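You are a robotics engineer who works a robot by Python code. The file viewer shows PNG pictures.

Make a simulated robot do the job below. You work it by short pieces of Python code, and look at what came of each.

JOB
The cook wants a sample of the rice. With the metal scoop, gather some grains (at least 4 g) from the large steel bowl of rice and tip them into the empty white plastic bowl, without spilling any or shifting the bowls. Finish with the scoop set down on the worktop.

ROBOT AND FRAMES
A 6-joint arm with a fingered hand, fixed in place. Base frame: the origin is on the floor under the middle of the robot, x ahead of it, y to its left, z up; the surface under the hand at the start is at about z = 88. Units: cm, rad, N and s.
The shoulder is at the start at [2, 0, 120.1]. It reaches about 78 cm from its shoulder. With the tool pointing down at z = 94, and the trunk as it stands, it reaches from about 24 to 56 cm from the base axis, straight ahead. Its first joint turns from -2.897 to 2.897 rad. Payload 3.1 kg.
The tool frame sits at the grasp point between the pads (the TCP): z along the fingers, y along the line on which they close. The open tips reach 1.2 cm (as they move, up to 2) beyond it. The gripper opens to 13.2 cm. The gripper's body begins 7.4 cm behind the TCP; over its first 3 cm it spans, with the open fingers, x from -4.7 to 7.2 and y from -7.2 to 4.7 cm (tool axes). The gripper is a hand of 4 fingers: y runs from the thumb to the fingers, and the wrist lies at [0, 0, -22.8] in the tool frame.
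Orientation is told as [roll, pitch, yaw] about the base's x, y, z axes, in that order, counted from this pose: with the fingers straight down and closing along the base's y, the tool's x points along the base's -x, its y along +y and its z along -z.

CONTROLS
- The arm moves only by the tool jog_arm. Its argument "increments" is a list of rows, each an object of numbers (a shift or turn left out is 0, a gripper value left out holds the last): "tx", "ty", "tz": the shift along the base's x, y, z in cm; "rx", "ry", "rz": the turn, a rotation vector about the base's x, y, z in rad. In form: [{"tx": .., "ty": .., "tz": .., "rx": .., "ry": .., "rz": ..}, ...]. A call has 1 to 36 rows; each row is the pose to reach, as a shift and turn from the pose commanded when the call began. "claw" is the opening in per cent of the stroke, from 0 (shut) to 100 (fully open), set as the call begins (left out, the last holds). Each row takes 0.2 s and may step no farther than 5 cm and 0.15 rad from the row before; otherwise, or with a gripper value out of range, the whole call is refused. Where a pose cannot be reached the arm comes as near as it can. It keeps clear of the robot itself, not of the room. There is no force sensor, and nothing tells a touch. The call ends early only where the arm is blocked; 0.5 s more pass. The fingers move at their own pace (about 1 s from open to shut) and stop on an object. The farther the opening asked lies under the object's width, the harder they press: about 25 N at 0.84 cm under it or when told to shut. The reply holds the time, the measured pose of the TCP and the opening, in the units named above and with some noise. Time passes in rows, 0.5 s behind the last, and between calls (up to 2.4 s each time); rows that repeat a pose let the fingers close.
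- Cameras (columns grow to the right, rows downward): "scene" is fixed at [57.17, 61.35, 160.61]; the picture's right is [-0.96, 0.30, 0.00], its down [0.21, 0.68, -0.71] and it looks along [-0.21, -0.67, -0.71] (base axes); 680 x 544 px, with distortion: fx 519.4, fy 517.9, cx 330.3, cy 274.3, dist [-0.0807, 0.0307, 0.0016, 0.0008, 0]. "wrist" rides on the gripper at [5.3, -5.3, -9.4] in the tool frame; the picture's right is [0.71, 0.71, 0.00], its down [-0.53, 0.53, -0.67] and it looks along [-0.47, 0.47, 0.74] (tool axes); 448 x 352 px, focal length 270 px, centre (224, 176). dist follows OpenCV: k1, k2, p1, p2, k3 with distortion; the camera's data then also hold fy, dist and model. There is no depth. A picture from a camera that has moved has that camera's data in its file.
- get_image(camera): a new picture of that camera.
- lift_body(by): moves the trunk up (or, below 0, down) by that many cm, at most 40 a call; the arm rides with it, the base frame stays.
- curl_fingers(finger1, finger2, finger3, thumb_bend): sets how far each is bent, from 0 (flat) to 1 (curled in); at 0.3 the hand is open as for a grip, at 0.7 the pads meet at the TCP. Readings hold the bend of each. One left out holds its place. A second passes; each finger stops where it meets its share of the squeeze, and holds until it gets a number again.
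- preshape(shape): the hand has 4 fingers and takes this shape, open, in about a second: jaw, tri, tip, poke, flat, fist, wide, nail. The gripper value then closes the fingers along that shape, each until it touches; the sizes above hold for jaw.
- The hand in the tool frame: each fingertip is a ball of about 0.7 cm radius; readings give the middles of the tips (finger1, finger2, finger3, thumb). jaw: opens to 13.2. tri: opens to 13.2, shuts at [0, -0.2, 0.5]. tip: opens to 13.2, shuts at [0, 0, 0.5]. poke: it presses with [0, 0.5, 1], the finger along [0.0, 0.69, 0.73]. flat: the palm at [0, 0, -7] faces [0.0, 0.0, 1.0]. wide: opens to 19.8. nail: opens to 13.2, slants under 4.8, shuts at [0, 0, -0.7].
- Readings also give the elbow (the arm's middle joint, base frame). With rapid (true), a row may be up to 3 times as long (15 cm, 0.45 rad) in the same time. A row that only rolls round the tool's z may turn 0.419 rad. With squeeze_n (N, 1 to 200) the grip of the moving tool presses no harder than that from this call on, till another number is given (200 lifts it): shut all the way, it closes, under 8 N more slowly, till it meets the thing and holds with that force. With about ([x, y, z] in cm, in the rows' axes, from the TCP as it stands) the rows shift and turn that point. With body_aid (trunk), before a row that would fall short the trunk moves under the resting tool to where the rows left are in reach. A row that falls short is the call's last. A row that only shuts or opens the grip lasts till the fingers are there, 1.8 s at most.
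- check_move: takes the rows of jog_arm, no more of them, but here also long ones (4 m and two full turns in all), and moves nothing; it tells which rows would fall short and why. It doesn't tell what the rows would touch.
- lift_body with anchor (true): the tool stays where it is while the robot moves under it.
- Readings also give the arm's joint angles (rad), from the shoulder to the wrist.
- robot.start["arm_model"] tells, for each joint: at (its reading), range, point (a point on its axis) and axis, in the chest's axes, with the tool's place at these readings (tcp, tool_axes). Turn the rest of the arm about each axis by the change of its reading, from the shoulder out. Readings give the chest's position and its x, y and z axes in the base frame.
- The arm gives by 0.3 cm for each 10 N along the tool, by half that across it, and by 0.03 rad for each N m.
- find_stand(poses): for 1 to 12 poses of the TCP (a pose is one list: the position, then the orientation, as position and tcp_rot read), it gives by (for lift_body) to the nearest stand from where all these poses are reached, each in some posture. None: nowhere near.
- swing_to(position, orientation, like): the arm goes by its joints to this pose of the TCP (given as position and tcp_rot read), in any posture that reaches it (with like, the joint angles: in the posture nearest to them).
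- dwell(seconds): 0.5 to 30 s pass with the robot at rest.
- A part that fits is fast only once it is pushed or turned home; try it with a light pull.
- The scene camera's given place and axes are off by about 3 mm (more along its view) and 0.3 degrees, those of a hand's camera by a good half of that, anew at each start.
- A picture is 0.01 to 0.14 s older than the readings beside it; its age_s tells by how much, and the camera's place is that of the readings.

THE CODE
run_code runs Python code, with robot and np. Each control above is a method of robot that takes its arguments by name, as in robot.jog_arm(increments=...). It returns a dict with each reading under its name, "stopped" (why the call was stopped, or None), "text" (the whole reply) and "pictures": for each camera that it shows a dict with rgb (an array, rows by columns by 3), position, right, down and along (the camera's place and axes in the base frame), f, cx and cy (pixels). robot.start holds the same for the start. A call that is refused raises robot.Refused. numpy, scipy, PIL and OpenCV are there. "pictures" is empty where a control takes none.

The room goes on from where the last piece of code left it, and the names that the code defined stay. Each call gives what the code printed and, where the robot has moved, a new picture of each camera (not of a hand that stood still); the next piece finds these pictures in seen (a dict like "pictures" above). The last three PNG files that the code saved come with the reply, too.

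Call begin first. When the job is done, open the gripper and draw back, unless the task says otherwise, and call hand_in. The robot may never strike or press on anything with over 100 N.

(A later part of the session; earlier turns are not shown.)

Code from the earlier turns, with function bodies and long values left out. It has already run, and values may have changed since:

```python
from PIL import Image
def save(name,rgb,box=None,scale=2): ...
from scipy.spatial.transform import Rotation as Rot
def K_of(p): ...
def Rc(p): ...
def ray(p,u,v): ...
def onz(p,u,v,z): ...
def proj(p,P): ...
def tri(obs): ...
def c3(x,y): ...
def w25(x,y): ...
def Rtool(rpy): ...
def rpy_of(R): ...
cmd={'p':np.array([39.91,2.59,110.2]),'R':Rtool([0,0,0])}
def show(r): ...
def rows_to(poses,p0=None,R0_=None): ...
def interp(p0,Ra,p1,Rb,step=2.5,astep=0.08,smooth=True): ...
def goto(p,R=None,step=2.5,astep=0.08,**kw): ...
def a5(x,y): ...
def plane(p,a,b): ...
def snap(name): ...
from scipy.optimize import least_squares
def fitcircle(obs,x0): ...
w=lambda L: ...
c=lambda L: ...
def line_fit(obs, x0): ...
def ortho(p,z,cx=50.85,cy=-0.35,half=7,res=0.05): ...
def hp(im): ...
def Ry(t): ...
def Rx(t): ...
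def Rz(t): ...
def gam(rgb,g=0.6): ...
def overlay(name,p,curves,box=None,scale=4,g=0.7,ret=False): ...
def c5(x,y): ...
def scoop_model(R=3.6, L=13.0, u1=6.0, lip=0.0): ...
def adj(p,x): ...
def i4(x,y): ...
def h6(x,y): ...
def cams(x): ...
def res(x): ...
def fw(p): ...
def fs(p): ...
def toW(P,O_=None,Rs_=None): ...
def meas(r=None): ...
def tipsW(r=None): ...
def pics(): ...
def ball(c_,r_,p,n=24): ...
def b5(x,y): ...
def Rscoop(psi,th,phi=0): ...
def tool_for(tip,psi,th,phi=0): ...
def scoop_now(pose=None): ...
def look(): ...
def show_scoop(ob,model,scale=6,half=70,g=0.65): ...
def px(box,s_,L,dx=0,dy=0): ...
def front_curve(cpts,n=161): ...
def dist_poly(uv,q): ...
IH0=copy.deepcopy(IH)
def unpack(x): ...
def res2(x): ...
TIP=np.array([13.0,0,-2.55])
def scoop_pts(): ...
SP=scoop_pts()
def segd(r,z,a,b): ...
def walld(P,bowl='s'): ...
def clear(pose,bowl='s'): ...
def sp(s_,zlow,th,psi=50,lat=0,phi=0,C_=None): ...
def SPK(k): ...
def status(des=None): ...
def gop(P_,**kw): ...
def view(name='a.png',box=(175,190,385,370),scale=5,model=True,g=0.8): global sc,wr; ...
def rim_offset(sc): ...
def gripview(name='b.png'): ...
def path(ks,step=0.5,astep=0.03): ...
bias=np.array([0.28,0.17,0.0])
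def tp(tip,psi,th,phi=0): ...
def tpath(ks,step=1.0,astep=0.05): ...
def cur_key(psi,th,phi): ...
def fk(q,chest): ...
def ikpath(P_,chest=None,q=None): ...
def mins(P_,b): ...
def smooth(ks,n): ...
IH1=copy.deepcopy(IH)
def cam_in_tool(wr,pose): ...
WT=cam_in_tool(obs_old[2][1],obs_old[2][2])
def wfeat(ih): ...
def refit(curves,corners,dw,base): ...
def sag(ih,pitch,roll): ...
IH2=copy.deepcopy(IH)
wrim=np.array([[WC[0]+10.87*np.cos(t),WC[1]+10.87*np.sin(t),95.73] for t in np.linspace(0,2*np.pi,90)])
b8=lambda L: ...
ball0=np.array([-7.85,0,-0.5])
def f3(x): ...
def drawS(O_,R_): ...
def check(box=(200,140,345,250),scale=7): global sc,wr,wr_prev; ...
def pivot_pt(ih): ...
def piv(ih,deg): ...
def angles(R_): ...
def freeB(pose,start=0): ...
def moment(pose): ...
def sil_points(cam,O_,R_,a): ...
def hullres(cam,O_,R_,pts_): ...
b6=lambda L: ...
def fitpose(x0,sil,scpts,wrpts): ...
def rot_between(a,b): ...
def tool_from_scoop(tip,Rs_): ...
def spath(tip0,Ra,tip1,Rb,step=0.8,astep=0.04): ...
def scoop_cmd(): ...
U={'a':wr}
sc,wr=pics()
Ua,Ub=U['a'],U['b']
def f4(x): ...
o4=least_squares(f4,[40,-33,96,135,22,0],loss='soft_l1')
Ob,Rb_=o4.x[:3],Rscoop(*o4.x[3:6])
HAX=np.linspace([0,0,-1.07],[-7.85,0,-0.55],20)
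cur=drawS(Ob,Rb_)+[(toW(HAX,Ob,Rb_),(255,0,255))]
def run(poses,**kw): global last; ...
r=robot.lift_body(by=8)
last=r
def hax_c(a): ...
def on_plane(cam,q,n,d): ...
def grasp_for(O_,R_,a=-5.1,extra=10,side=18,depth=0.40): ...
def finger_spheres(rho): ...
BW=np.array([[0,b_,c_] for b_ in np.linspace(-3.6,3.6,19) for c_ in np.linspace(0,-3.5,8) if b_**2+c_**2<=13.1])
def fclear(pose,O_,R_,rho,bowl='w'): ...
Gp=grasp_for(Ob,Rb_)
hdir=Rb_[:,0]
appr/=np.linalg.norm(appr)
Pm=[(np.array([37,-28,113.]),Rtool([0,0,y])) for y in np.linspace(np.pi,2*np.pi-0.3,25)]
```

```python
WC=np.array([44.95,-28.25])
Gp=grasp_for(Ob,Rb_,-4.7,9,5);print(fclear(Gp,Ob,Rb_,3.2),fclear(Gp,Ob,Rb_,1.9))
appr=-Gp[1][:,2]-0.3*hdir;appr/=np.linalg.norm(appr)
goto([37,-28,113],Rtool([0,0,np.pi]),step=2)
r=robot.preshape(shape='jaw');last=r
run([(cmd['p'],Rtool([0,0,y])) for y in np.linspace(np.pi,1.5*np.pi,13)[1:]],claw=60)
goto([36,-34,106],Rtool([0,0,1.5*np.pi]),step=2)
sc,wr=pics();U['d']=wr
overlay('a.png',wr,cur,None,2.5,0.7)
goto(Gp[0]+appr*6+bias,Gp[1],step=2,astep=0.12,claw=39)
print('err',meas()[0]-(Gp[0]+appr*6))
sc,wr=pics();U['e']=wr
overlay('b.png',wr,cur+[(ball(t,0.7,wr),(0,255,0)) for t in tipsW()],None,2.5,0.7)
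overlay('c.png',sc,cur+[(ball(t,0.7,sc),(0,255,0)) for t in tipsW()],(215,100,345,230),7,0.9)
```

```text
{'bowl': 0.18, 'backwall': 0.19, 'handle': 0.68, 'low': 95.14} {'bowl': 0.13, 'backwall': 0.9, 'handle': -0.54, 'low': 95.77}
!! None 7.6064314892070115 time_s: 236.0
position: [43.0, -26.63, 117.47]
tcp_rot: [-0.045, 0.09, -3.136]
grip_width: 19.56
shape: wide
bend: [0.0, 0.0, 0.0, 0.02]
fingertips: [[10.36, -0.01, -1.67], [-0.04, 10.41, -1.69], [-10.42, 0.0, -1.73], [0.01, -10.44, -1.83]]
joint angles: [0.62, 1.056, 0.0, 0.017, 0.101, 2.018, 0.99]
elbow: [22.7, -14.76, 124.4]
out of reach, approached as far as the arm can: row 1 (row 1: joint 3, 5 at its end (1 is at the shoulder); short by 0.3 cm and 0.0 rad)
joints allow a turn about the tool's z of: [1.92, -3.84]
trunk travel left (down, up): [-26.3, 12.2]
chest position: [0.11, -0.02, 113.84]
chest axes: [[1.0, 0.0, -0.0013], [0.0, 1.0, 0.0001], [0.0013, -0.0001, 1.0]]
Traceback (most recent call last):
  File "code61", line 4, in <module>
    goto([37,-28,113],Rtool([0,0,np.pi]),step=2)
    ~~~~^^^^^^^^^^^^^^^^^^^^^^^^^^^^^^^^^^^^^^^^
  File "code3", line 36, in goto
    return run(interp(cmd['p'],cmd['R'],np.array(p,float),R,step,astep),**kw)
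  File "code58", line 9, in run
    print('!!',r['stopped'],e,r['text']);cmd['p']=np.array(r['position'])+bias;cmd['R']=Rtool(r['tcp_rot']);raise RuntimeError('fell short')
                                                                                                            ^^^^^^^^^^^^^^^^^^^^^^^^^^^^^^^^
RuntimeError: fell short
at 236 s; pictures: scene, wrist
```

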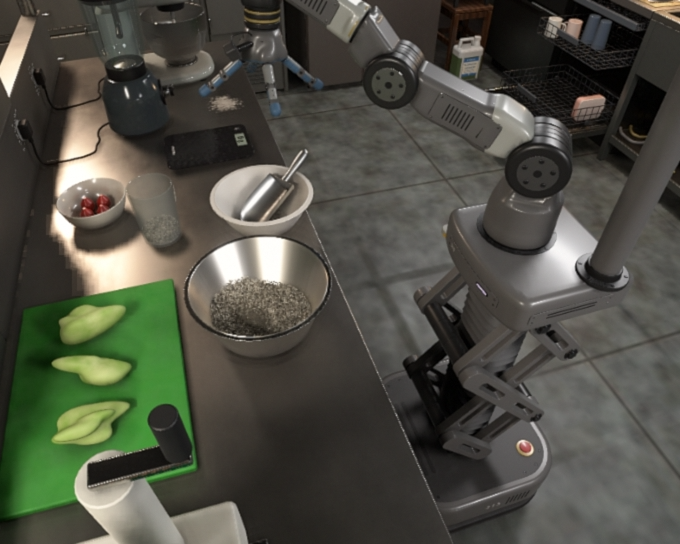

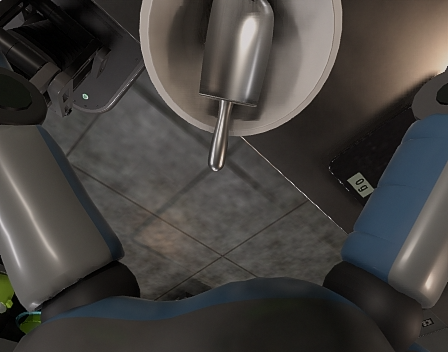

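```python
inc=[dict(tx=-1.8*k,ty=0.5*k,tz=-1.3*k) for k in (1,2,3)]
print(robot.check_move(increments=inc)['text'][:200])
r=robot.jog_arm(increments=inc);last=r;show(r)
cmd['p']=np.array(r['position'])+bias;cmd['R']=Rtool(r['tcp_rot'])
goto([37,-28,112],Rtool([0,0,np.pi]),step=2)
r=robot.preshape(shape='jaw');last=r
run([(cmd['p'],Rtool([0,0,y])) for y in np.linspace(np.pi,1.5*np.pi,13)[1:]],claw=70)
goto([36,-33,105],Rtool([0,0,1.5*np.pi]),step=2)
sc,wr=pics();U['d']=wr
overlay('a.png',wr,cur,None,2.5,0.7)
goto(Gp[0]+appr*6+bias,Gp[1],step=2,astep=0.12,claw=39)
print('err',meas()[0]-(Gp[0]+appr*6))
sc,wr=pics();U['e']=wr
overlay('b.png',wr,cur+[(ball(t,0.7,wr),(0,255,0)) for t in tipsW()],None,2.5,0.7)
overlay('c.png',sc,cur+[(ball(t,0.7,sc),(0,255,0)) for t in tipsW()],(215,100,345,230),7,0.9)
```

```text
would fall short: row 1, 2, 3 (row 1: joint 3, 5 at its end (1 is at the shoulder); short by 2.2 cm and 0.0 rad; another posture of the arm reaches the last pose; with body_aid the robot looks for a p
{'time_s': 236.3, 'stopped': None, 'position': [43.0, -26.63, 117.48], 'tcp_rot': [-0.045, 0.09, -3.136], 'grip_width': 19.56, 'joint angles': [0.62, 1.056, 0.0, 0.017, 0.101, 2.018, 0.99], 'bend': [0.0, 0.0, 0.0, 0.02]}
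!! None 8.099308612468109 time_s: 236.9
position: [42.92, -26.82, 117.4]
tcp_rot: [-0.047, 0.084, -3.137]
grip_width: 19.57
shape: wide
bend: [0.0, 0.0, 0.0, 0.02]
fingertips: [[10.36, -0.01, -1.67], [-0.04, 10.41, -1.69], [-10.42, 0.0, -1.73], [0.01, -10.44, -1.83]]
joint angles: [0.623, 1.051, 0.0, 0.038, 0.098, 2.012, 0.984]
elbow: [22.73, -15.22, 124.8]
out of reach, approached as far as the arm can: row 2 (row 2: joint 3, 5 at its end (1 is at the shoulder); short by 1.4 cm and 0.017 rad)
joints allow a turn about the tool's z of: [1.92, -3.84]
trunk travel left (down, up): [-26.3, 12.2]
chest position: [0.11, -0.02, 113.84]
chest axes: [[1.0, 0.0, -0.0012], [0.0, 1.0, 0.0001], [0.0012, -0.0001, 1.0]]
Traceback (most recent call last):
  File "code62", line 5, in <module>
    goto([37,-28,112],Rtool([0,0,np.pi]),step=2)
    ~~~~^^^^^^^^^^^^^^^^^^^^^^^^^^^^^^^^^^^^^^^^
  File "code3", line 36, in goto
    return run(interp(cmd['p'],cmd['R'],np.array(p,float),R,step,astep),**kw)
  File "code58", line 9, in run
    print('!!',r['stopped'],e,r['text']);cmd['p']=np.array(r['position'])+bias;cmd['R']=Rtool(r['tcp_rot']);raise RuntimeError('fell short')
                                                                                                            ^^^^^^^^^^^^^^^^^^^^^^^^^^^^^^^^
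RuntimeError: fell short
at 237 s; pictures: scene, wrist
```

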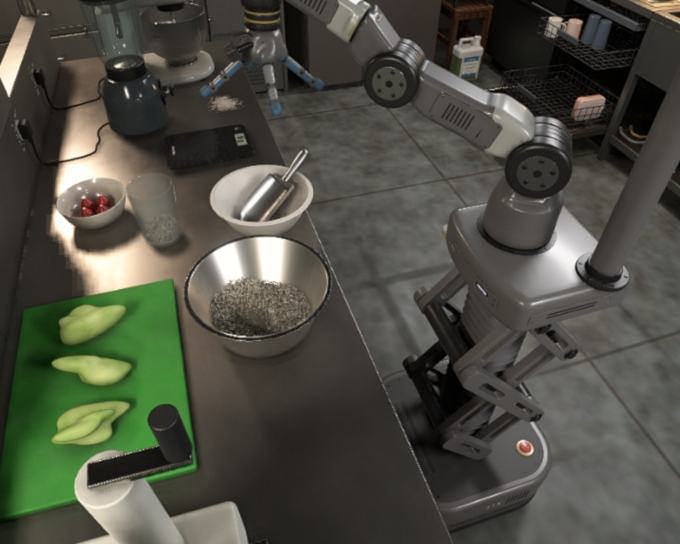

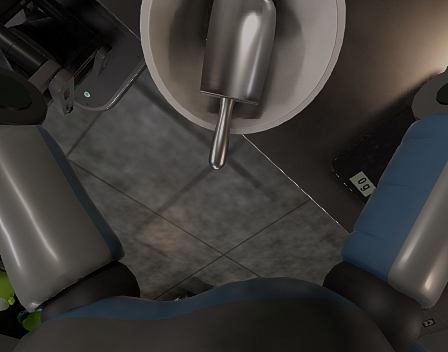

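```python
tgt=(np.array([38,-26,116.]),Rtool([0,0,np.pi]))
q=ikpath([tgt],q=np.array([0.6,0.6,0,0.9,0.05,1.6,0.99]))[0];print(q)
r=robot.swing_to(position=list(tgt[0]),orientation=[0,0,-3.14],like=[q[0],q[1],0,q[2],q[3],q[4],q[5]]);last=r;print(r['text'])
cmd['p']=np.array(r['position'])+bias;cmd['R']=Rtool(r['tcp_rot'])
```

```text
[ 0.62  0.55  1.02 -0.    1.57  0.95  0.  ]
time_s: 238.8
position: [37.98, -25.87, 116.12]
tcp_rot: [0.003, -0.003, 3.141]
grip_width: 19.57
shape: wide
bend: [0.0, 0.0, 0.0, 0.02]
fingertips: [[10.36, -0.01, -1.67], [-0.04, 10.41, -1.69], [-10.42, 0.0, -1.73], [0.01, -10.44, -1.83]]
joint angles: [0.627, 0.553, 0.0, 1.009, -0.002, 1.581, 0.946]
elbow: [15.88, -9.91, 135.31]
trunk travel left (down, up): [-26.3, 12.2]
chest position: [0.08, 0.06, 113.67]
chest axes: [[1.0, 0.0, -0.001], [0.0, 1.0, -0.0002], [0.001, 0.0002, 1.0]]
at 239 s; pictures: scene, wrist
```

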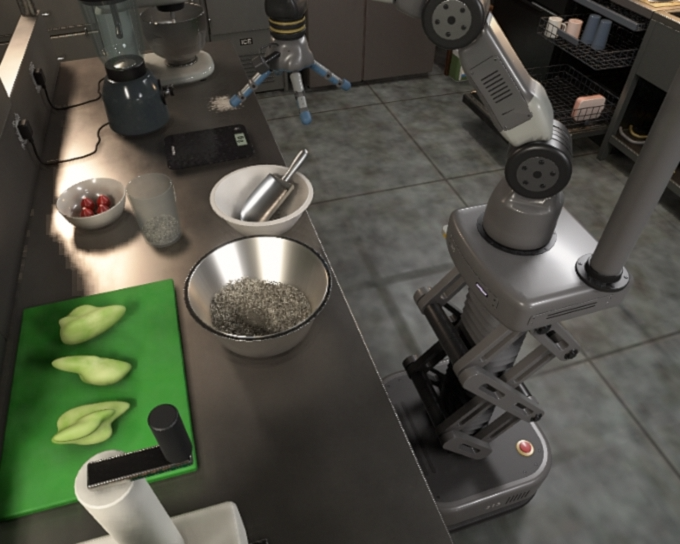

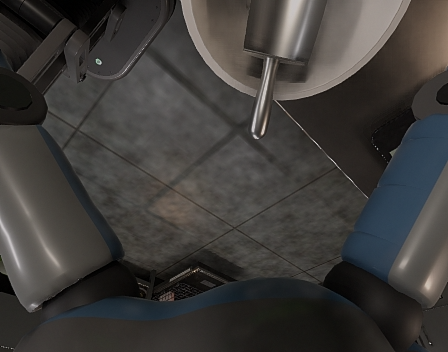

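```python
r=robot.preshape(shape='jaw');last=r
goto([36,-29,110],Rtool([0,0,np.pi]),step=2)
run([(cmd['p'],Rtool([0,0,y])) for y in np.linspace(np.pi,1.5*np.pi,13)[1:]],claw=70)
goto([35,-32,105],Rtool([0,0,1.5*np.pi]),step=2)
sc,wr=pics();U['d']=wr
overlay('a.png',wr,cur,None,2.5,0.7)
P_=interp(cmd['p'],cmd['R'],Gp[0]+appr*6+bias,Gp[1],2,0.12);print(robot.check_move(increments=rows_to(P_))['text'][:100])
run(P_,claw=39)
print('err',meas()[0]-(Gp[0]+appr*6))
sc,wr=pics();U['e']=wr
overlay('b.png',wr,cur+[(ball(t,0.7,wr),(0,255,0)) for t in tipsW()],None,2.5,0.7)
overlay('c.png',sc,cur+[(ball(t,0.7,sc),(0,255,0)) for t in tipsW()],(215,100,345,230),7,0.9)
```

```text
{'time_s': 241.4, 'stopped': None, 'position': [35.66, -29.33, 109.8], 'tcp_rot': [0.0, 0.004, 3.139], 'grip_width': 13.21, 'joint angles': [0.719, 0.557, 0.0, 1.232, 0.003, 1.347, 0.852], 'bend': [0.28, 0.28, 0.29, 0.3]}
{'time_s': 244.3, 'stopped': None, 'position': [35.72, -29.42, 109.75], 'tcp_rot': [-0.006, 0.0, -1.563], 'grip_width': 9.23, 'joint angles': [0.716, 0.571, 0.0, 1.208, -0.003, 1.367, -0.723], 'bend': [0.42, 0.42, 0.42, 0.42]}
{'time_s': 245.7, 'stopped': None, 'position': [34.79, -32.46, 104.8], 'tcp_rot': [-0.006, 0.001, -1.568], 'grip_width': 9.23, 'joint angles': [0.78, 0.654, 0.0, 1.253, -0.003, 1.239, -0.782], 'bend': [0.42, 0.42, 0.42, 0.42]}
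every row is in reach
fingertips at the last pose, as now bent (base frame): [[32.7, -30.9, 104.8], 
{'time_s': 250.2, 'stopped': None, 'position': [37.74, -32.0, 103.44], 'tcp_rot': [-0.545, 0.364, -0.293], 'grip_width': 5.02, 'joint angles': [0.463, 0.942, 0.0, 0.951, -0.599, 1.517, -1.726], 'bend': [0.54, 0.55, 0.55, 0.55]}
err [ 0.13 -0.07 -0.08]
at 251 s; pictures: scene, wrist, a.png, b.png, c.png
```

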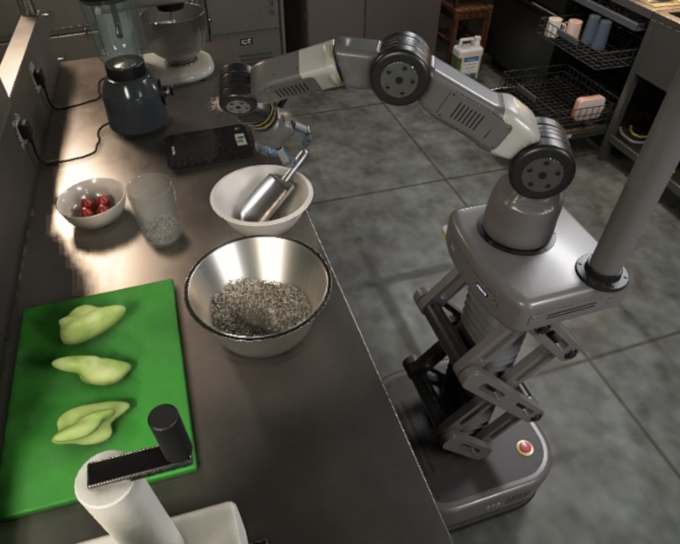

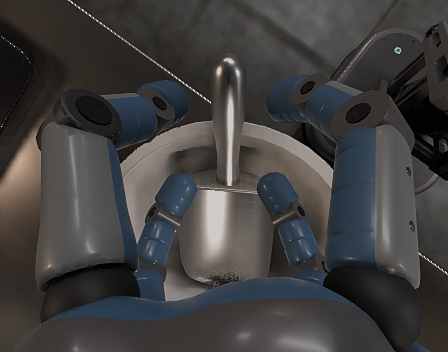

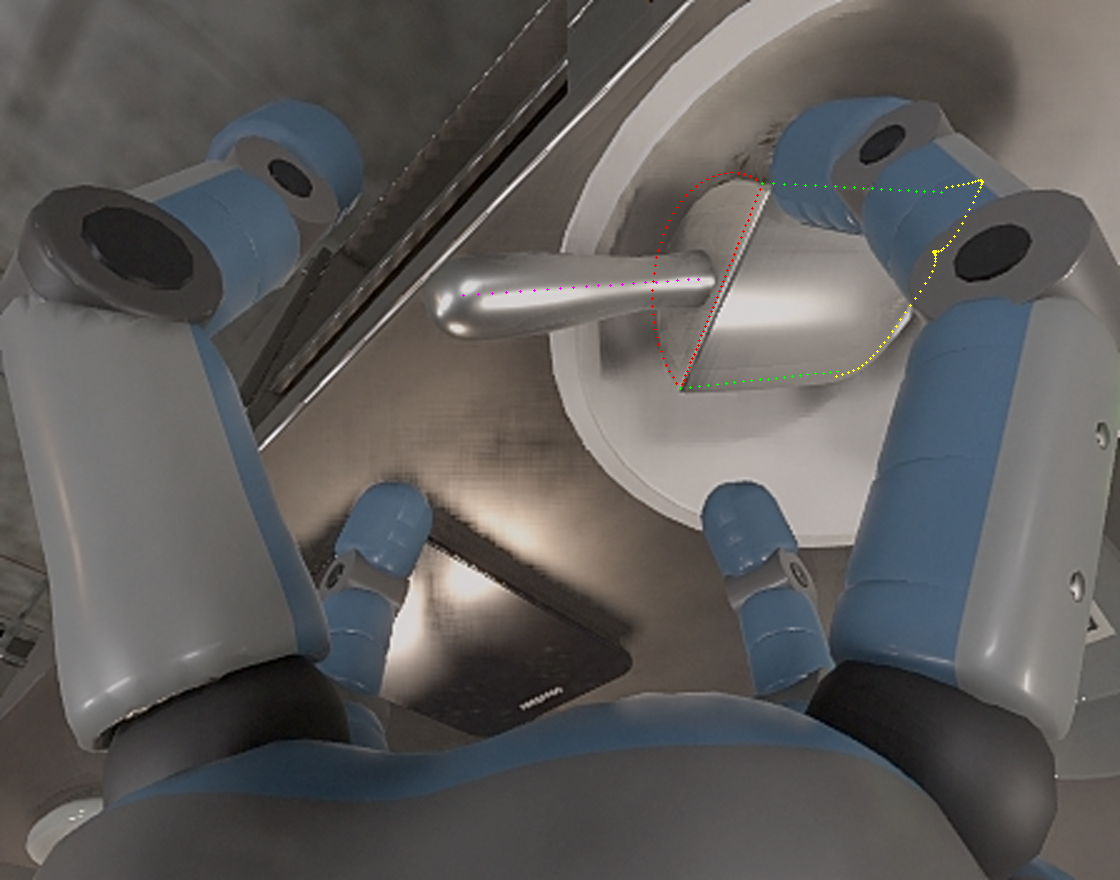

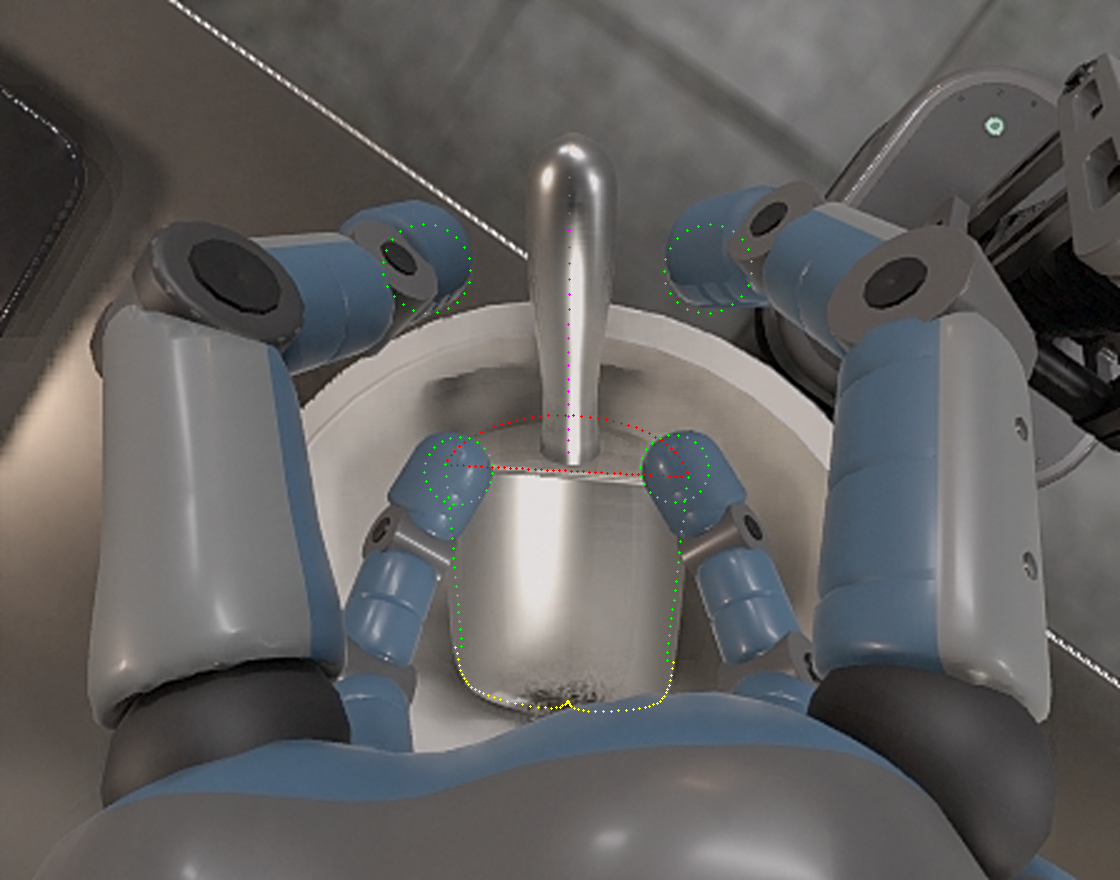

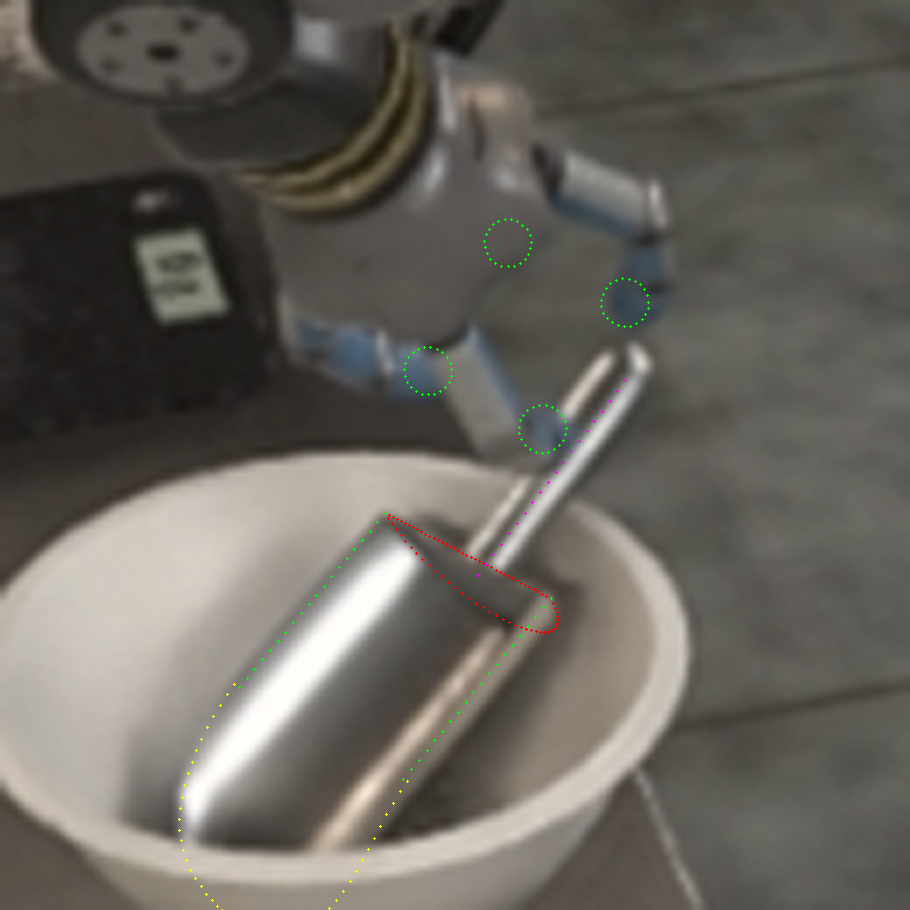

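```python
def servo(P_,tol=0.08,n=3,**kw):
    global bias
    for i in range(n):
        e=meas()[0]-P_[0]
        if np.linalg.norm(e)<tol: break
        bias=bias-e*0.9
        run([(P_[0]+bias,P_[1])]*2,**kw)
    print('err',meas()[0]-P_[0],np.degrees(Rot.from_matrix(meas()[1]@P_[1].T).as_rotvec()),'bias',bias)
bias=bias-np.array([0.1,-0.05,-0.05])
goto(Gp[0]+appr*1.2+bias,Gp[1],step=1.0);print('err',meas()[0]-(Gp[0]+appr*1.2))
bias=bias-(meas()[0]-(Gp[0]+appr*1.2))*0.8
goto(Gp[0]+appr*0.1+bias,Gp[1],step=0.35);print('err',meas()[0]-Gp[0],meas()[1].T@(meas()[0]-Gp[0]))
sc,wr=pics()
overlay('b.png',wr,cur+[(ball(t,0.7,wr),(0,255,0)) for t in tipsW()],None,2.5,0.7)
overlay('c.png',sc,cur+[(wrim,(255,0,255))]+[(ball(t,0.7,sc),(0,255,0)) for t in tipsW()],(200,110,345,240),7,0.9)
print('tips in scoop frame',(tipsW()-Ob)@Rb_)
```

```text
{'time_s': 252.8, 'stopped': None, 'position': [36.47, -33.29, 99.01], 'tcp_rot': [-0.545, 0.364, -0.293], 'grip_width': 5.02, 'joint angles': [0.494, 0.979, 0.0, 1.047, -0.618, 1.391, -1.674], 'bend': [0.54, 0.55, 0.55, 0.55]}
err [-0.12 -0.1   0.01]
{'time_s': 254.7, 'stopped': None, 'position': [36.25, -33.48, 98.13], 'tcp_rot': [-0.545, 0.362, -0.293], 'grip_width': 5.05, 'joint angles': [0.501, 0.997, 0.0, 1.054, -0.62, 1.368, -1.665], 'bend': [0.54, 0.55, 0.55, 0.55]}
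err [-0.08  0.03  0.25] [ 0.17 -0.1  -0.18]
tips in scoop frame [[-7.06  2.36 -0.35]
 [-2.67  2.26 -1.3 ]
 [-2.58 -2.18 -0.94]
 [-7.05 -2.17  0.07]]
at 256 s; pictures: scene, wrist, b.png, c.png
```

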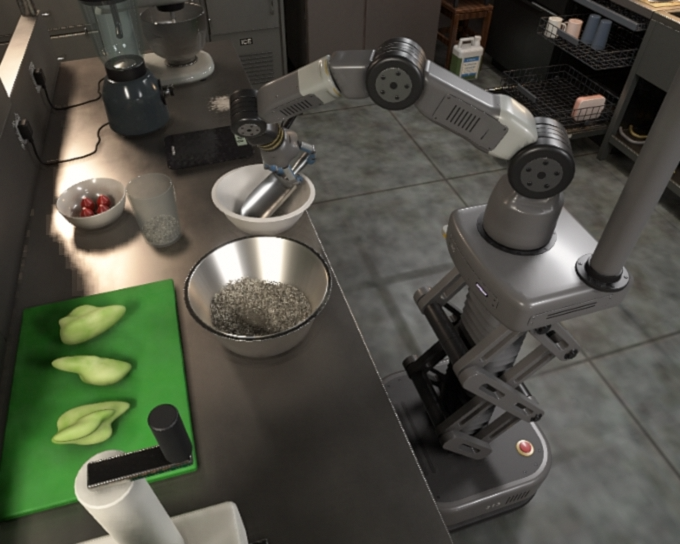

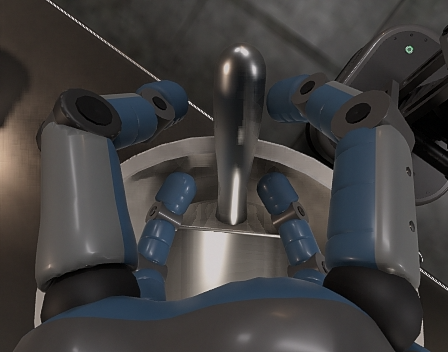

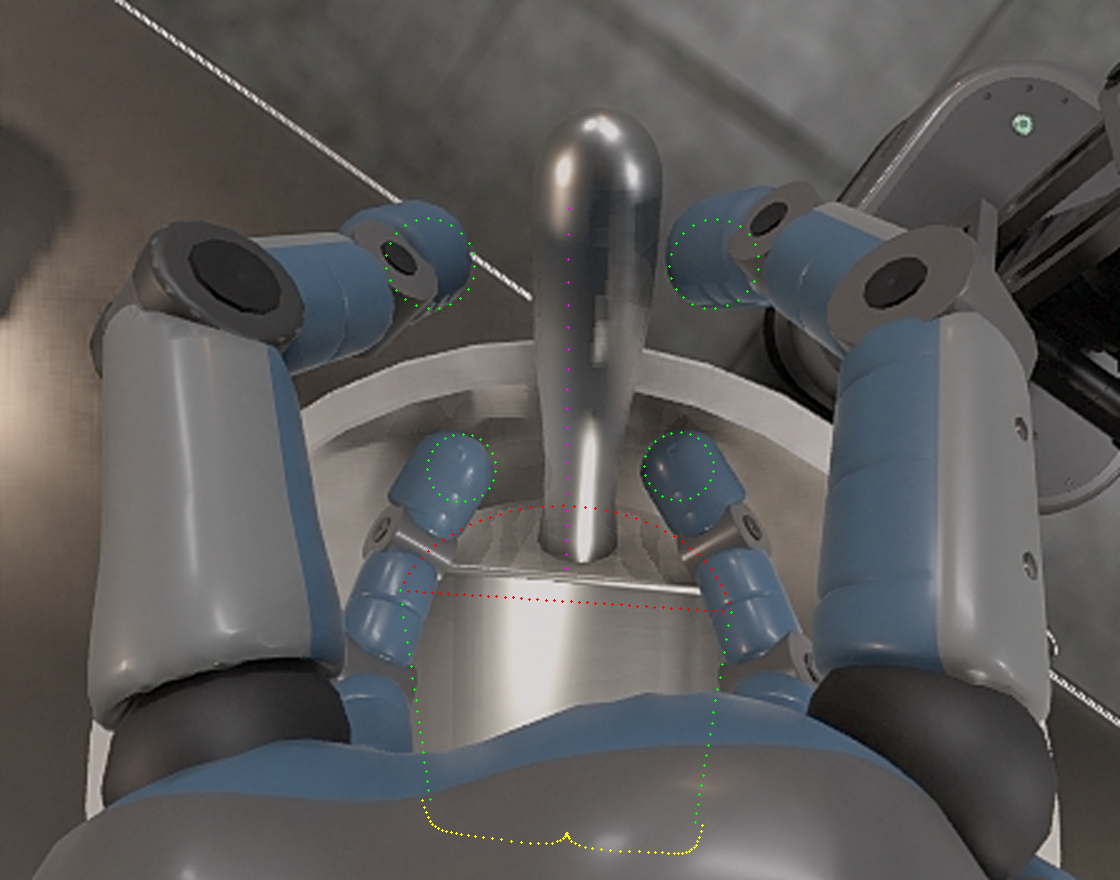

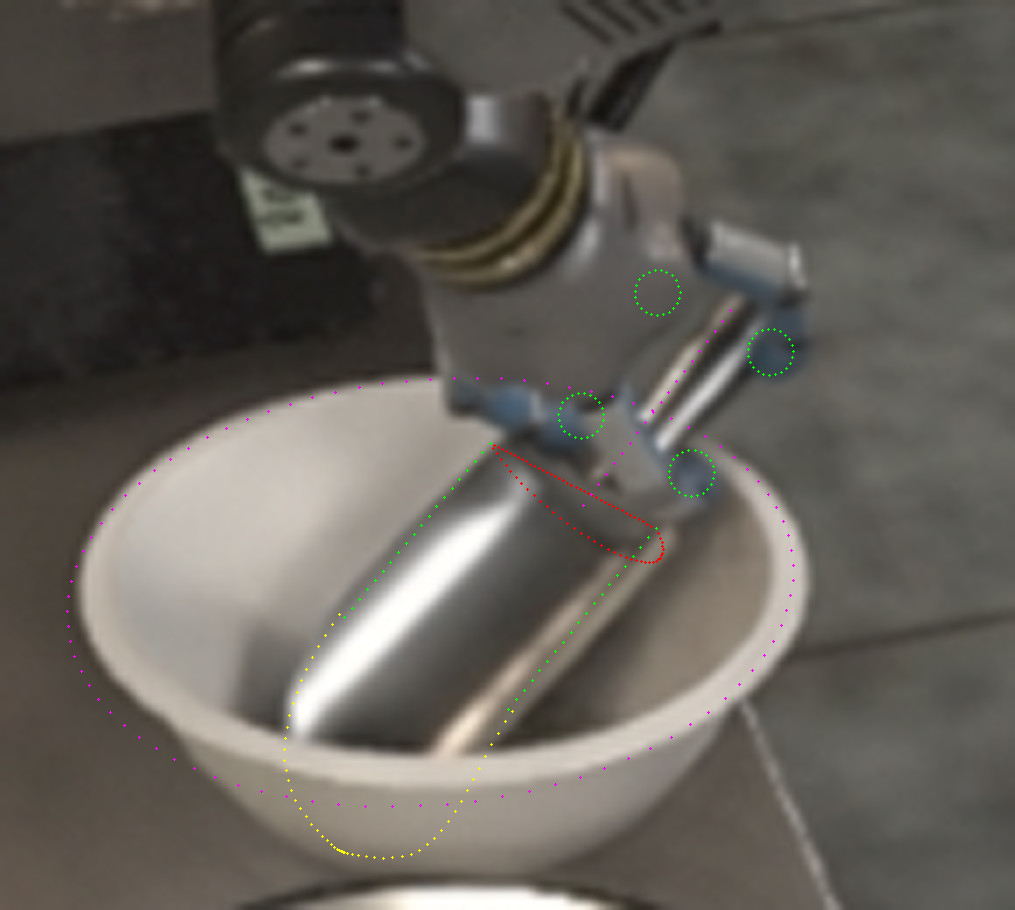

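```python
sc2=fs(seen['scene']);wr2=fw(seen['wrist'])
a=overlay('',sc,[(wrim,(255,0,255))],(200,140,345,240),7,0.9,True);b=overlay('',sc2,[(wrim,(255,0,255))],(200,140,345,240),7,0.9,True)
Image.fromarray(np.r_[a,b]).save('a.png')
overlay('b.png',wr2,[],(130,130,330,300),5.5,0.6)
def handle_sil_res(cam,O_,R_,pts_):
    # distance of viewing rays from handle axis minus local radius
    out=[]
    A_=np.array([0,-1,-2,-3,-4,-5,-6,-7,-7.85]);RR=np.array([.72,.7,.73,.82,.95,1.04,1.09,1.08,1.03])
    p0=toW([0,0,hax_c(0)],O_,R_);h=R_@np.array([-1,0,0.064]);h/=np.linalg.norm(h)
    for q in pts_:
        o,r_=ray(cam,*q);n=np.cross(r_,h);n/=np.linalg.norm(n);t=np.linalg.lstsq(np.c_[h,-r_],o-p0,rcond=None)[0][0]
        out.append((abs(n@(o-p0))-np.interp(t,-A_,RR))*20)
    return out
def f5(x):
    O_=x[:3];R_=Rscoop(*x[3:6]);out=[]
    uv=proj(wr,toW([[0,-3.55,0],[0,3.55,0]],O_,R_));out+=[dist_poly(uv,q) for q in w([(450,572),(695,592)])]
    out+=list((proj(wr,toW([ball0],O_,R_))[0]-w25(598,172))/1.5)
    out+=handle_sil_res(wr,O_,R_,w([(534,250),(657,250),(540,400),(629,400),(543,500),(614,500)]))
    b7=lambda L:px((200,110),7,L)
    out+=list(proj(sc,toW([[0,3.55,0]],O_,R_))[0]-b7([(677,535)])[0])
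    out+=hullres(sc,O_,R_,b7([(490,445),(400,535),(310,650),(287,720),(600,635),(520,720)]))
    return np.array(out)
o5=least_squares(f5,o4.x,loss='soft_l1');print(o5.x,o5.x-o4.x,np.round(o5.fun,1))
Oc,Rc_=o5.x[:3],Rscoop(*o5.x[3:6]);print('tip',toW(TIP,Oc,Rc_),'ball',toW(ball0,Oc,Rc_),'before',toW(ball0,Ob,Rb_));print('tips in scoop frame',(tipsW()-Oc)@Rc_,fclear(meas(),Oc,Rc_,3.2))
def rimfit(obs_,x0):
    def f(x):
        n=Rot.from_rotvec([x[3],x[4],0]).as_matrix()[:,2];out=[]
        for cam,L in obs_:
            for q in L: out.append(np.linalg.norm(on_plane(cam,q,n,n@x[:3])-x[:3])-10.85)
        return out
    o=least_squares(f,x0);return o.x,np.round(o.fun,2)
xr,e=rimfit([(wr,w([(320,405),(420,360),(520,341),(680,354),(760,380),(820,412)])),(sc,px((200,110),7,[(78,595),(150,455),(290,392),(420,375),(750,465),(810,575),(760,685),(600,765),(430,787),(250,755),(120,680)]))],[44.5,-28.5,95.8,0,0]);print(xr[:3],np.degrees(xr[3:]),e)
Rw=Rot.from_rotvec([xr[3],xr[4],0]).as_matrix();T_=(tipsW()-xr[:3])@Rw;print('tips r,z in bowl frame',np.c_[np.hypot(T_[:,0],T_[:,1]),T_[:,2]])
```

```text
[ 39.48 -31.23  96.53 121.38  19.16   2.35] [-0.53 -0.09  0.17 -1.76 -4.51  1.36] [ 0.2  0.4  0.2  0.3 -0.7 -0.1 -0.7 -1.5  1.   0.4 -0.8 -1.8 -0.1  0.1 -0.6 -0.8 -0.1 -0.5]
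tip [ 49.3  -25.36  89.86] ball [ 33.02 -35.19  98.63] before [ 33.82 -35.19  99.05]
tips in scoop frame [[-6.61  1.94  0.22]
 [-2.3   1.99 -1.07]
 [-2.05 -2.45 -0.77]
 [-6.42 -2.59  0.57]] {'bowl': 0.21, 'backwall': 0.14, 'handle': 0.51, 'low': 95.39}
[ 44.5  -28.16  96.37] [ 0.46 -4.21] [-0.08  0.    0.04  0.06  0.08  0.05  0.04  0.09  0.04 -0.08  0.03 -0.01  0.03 -0.05  0.04 -0.01  0.09]
tips r,z in bowl frame [[12.03  3.33]
 [ 8.64  0.46]
 [ 8.4   0.66]
 [11.82  3.6 ]]
at 256 s; pictures: a.png, b.png
```

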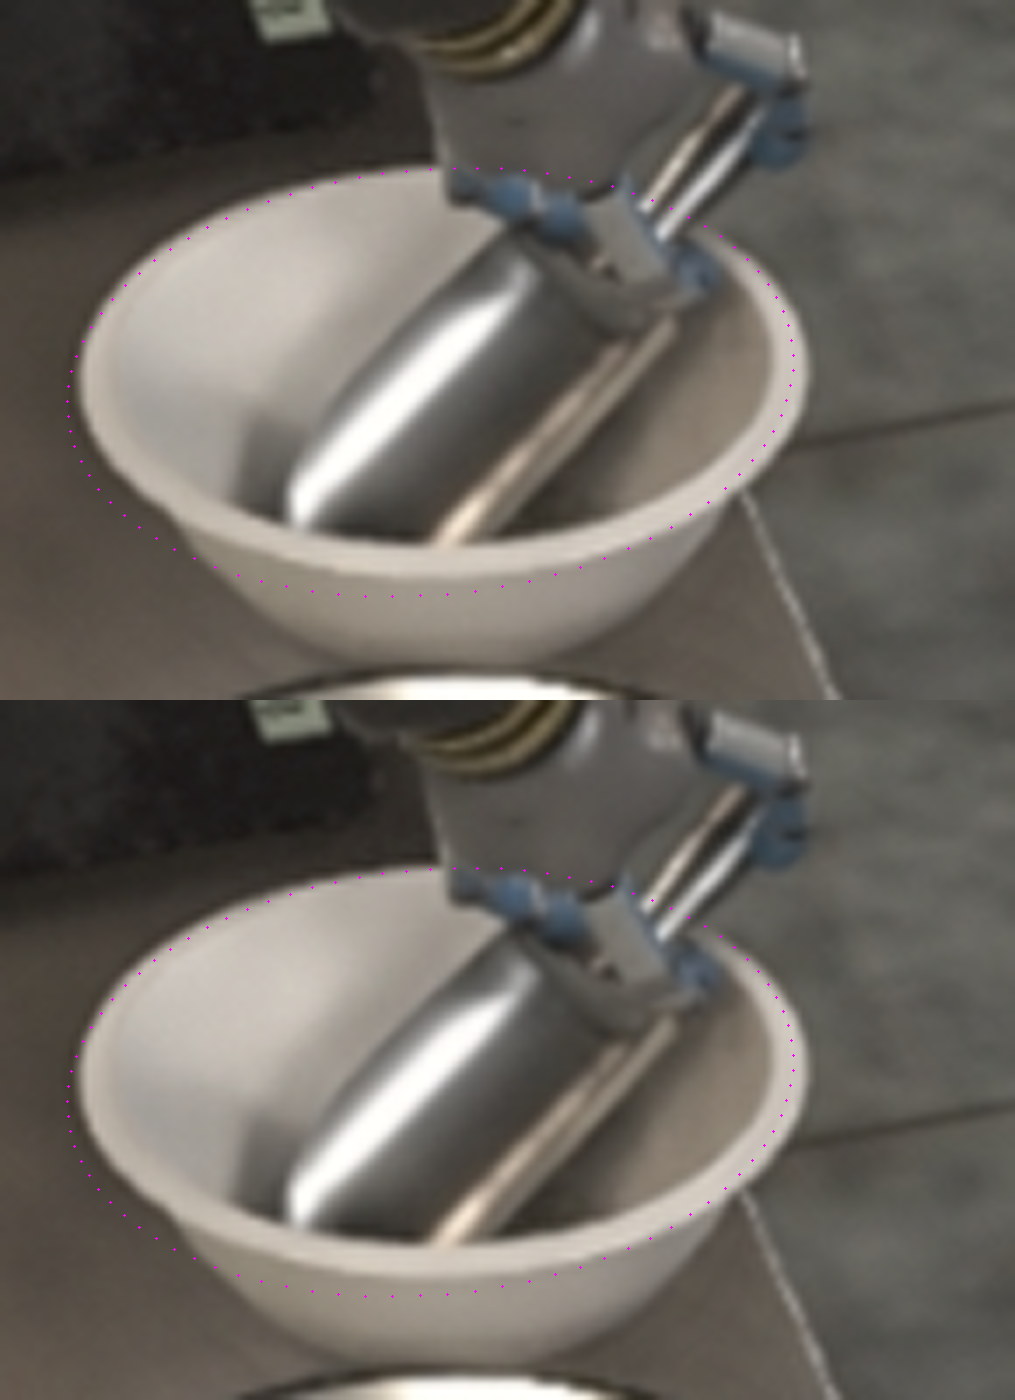

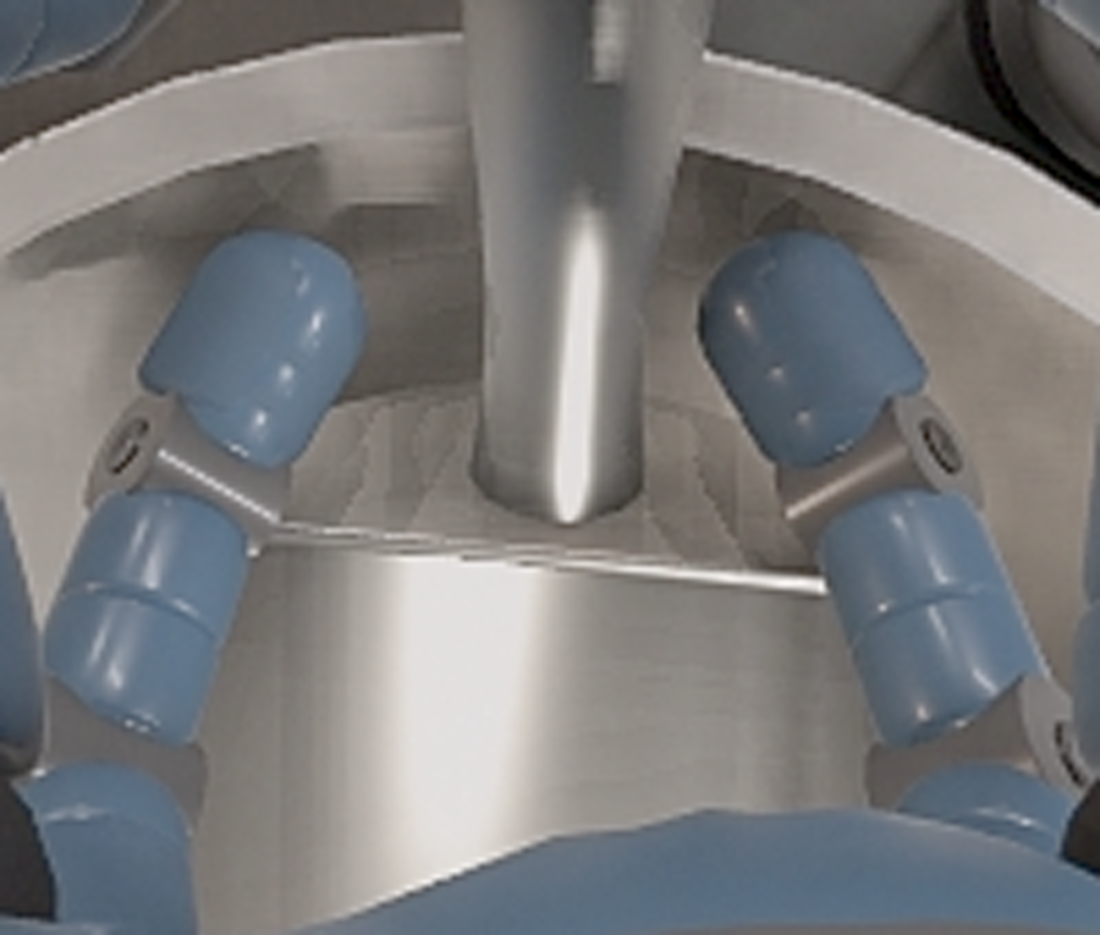

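```python
hh=hdir*[1,1,0];hh/=np.linalg.norm(hh)
p0=cmd['p'].copy();dv=np.array([0.33,0.12,0.1])
run([(p0+dv*t,cmd['R']) for t in (0.4,0.8,1,1)])
print(meas()[0]-Gp[0])
sc,wr=pics()
overlay('b.png',wr,cur+[(ball(t,0.7,wr),(0,255,0)) for t in tipsW()],None,2.5,0.7)
overlay('c.png',sc,cur+[(wrim,(255,0,255))]+[(ball(t,0.7,sc),(0,255,0)) for t in tipsW()],(200,110,345,240),7,0.9)
```

```text
{'time_s': 259.4, 'stopped': None, 'position': [36.72, -33.46, 98.08], 'tcp_rot': [-0.543, 0.36, -0.292], 'grip_width': 5.06, 'joint angles': [0.496, 1.011, 0.0, 1.021, -0.614, 1.384, -1.674], 'bend': [0.54, 0.54, 0.54, 0.55]}
[0.39 0.05 0.2 ]
at 260 s; pictures: scene, wrist, b.png, c.png
```

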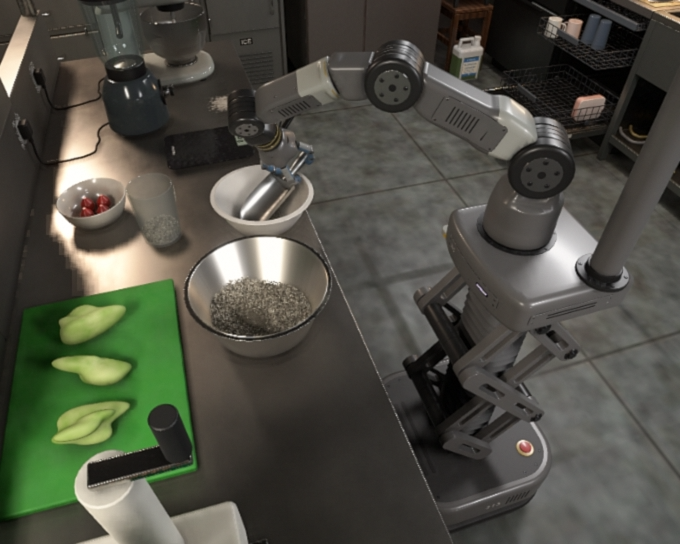

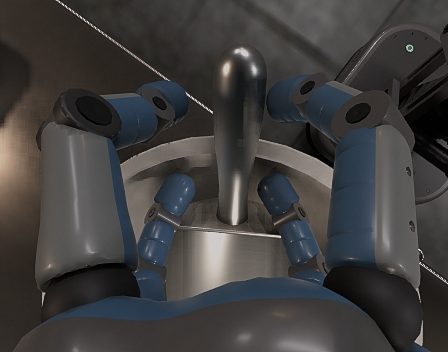

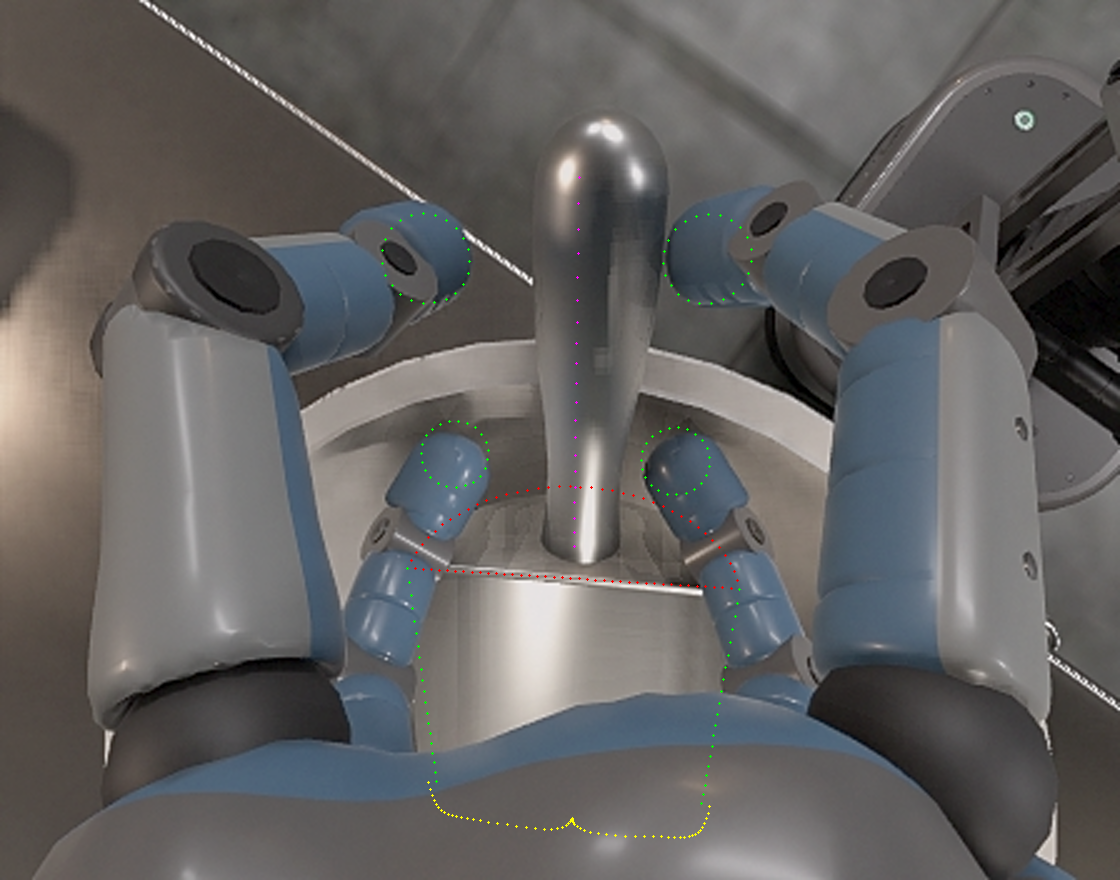

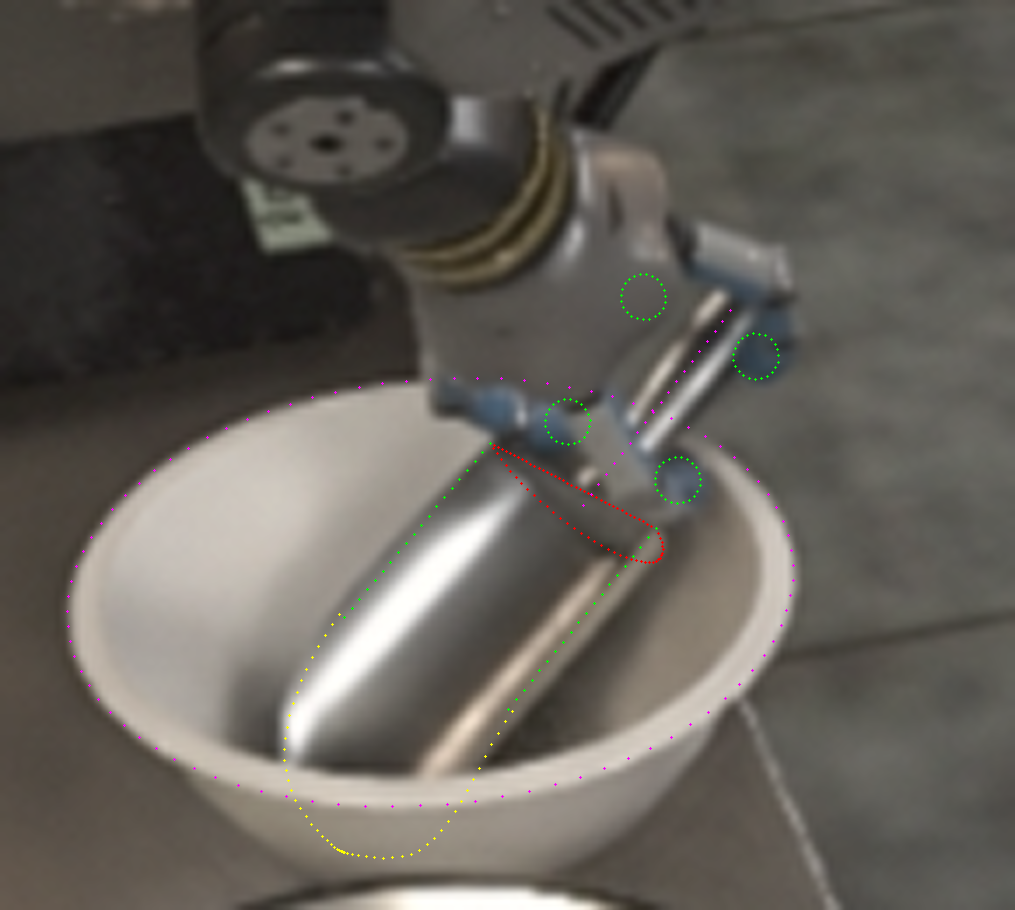

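```python
def fitwr(x0,edge,ballq,sil,scsil,sccor):
    def f(x):
        O_=x[:3];R_=Rscoop(*x[3:6]);out=[]
        uv=proj(wr,toW([[0,-3.55,0],[0,3.55,0]],O_,R_));out+=[dist_poly(uv,q) for q in edge]
        out+=list((proj(wr,toW([ball0],O_,R_))[0]-ballq)/1.5)
        out+=handle_sil_res(wr,O_,R_,sil)
        for P,q in sccor: out+=list(proj(sc,toW([P],O_,R_))[0]-q)
        out+=hullres(sc,O_,R_,scsil)
        return np.array(out)
    o=least_squares(f,x0,loss='soft_l1');print(o.x,np.round(o.fun,1));return o.x
b7=lambda L:px((200,110),7,L)
x6=fitwr(o4.x,w([(450,570),(698,593)]),w25(601,176),w([(536,250),(662,250),(543,400),(634,400),(547,500),(617,500)]),b7([(490,442),(400,530),(310,660),(283,730),(600,625),(520,715)]),[([0,3.55,0],b7([(662,540)])[0])])
print(x6-o4.x)
Oc,Rc_=x6[:3],Rscoop(*x6[3:6]);print('tip',toW(TIP,Oc,Rc_),'ball',toW(ball0,Oc,Rc_));T_=(tipsW()-Oc)@Rc_;print(T_,T_[:,2]-hax_c(T_[:,0]))
p,R=meas()
for a in (-3,-4.3,-5.7): print(a,R.T@(toW([a,0,hax_c(a)],Oc,Rc_)-p))
print('with old pose');
for a in (-3,-4.3,-5.7): print(a,R.T@(toW([a,0,hax_c(a)],Ob,Rb_)-p))
overlay('b.png',wr,drawS(Oc,Rc_)+[(toW(HAX,Oc,Rc_),(255,0,255))],(130,30,330,300),4,0.6)
```

```text
[ 39.96 -31.03  96.47 121.22  21.25   1.29] [ 0.2  0.2  0.4  0.1 -0.5  0.1 -0.8 -1.2  0.6  0.3 -0.8 -1.5 -0.2  0.7 -1.4 -1.2 -0.6 -1. ]
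[-0.05  0.11  0.11 -1.91 -2.42  0.3 ]
tip [ 49.56 -25.28  89.38] ball [ 33.56 -34.93  98.85]
[[-6.72  1.79 -0.09]
 [-2.33  1.86 -1.3 ]
 [-2.19 -2.75 -1.08]
 [-6.54 -2.74  0.35]] [ 0.53 -0.4  -0.17  0.98]
-3 [-0.78  1.38  0.47]
-4.3 [0.15 0.51 0.73]
-5.7 [ 1.16 -0.43  1.  ]
with old pose
-3 [-0.93  1.22  0.49]
-4.3 [-0.02  0.31  0.69]
-5.7 [ 0.96 -0.67  0.91]
at 260 s; pictures: b.png
```

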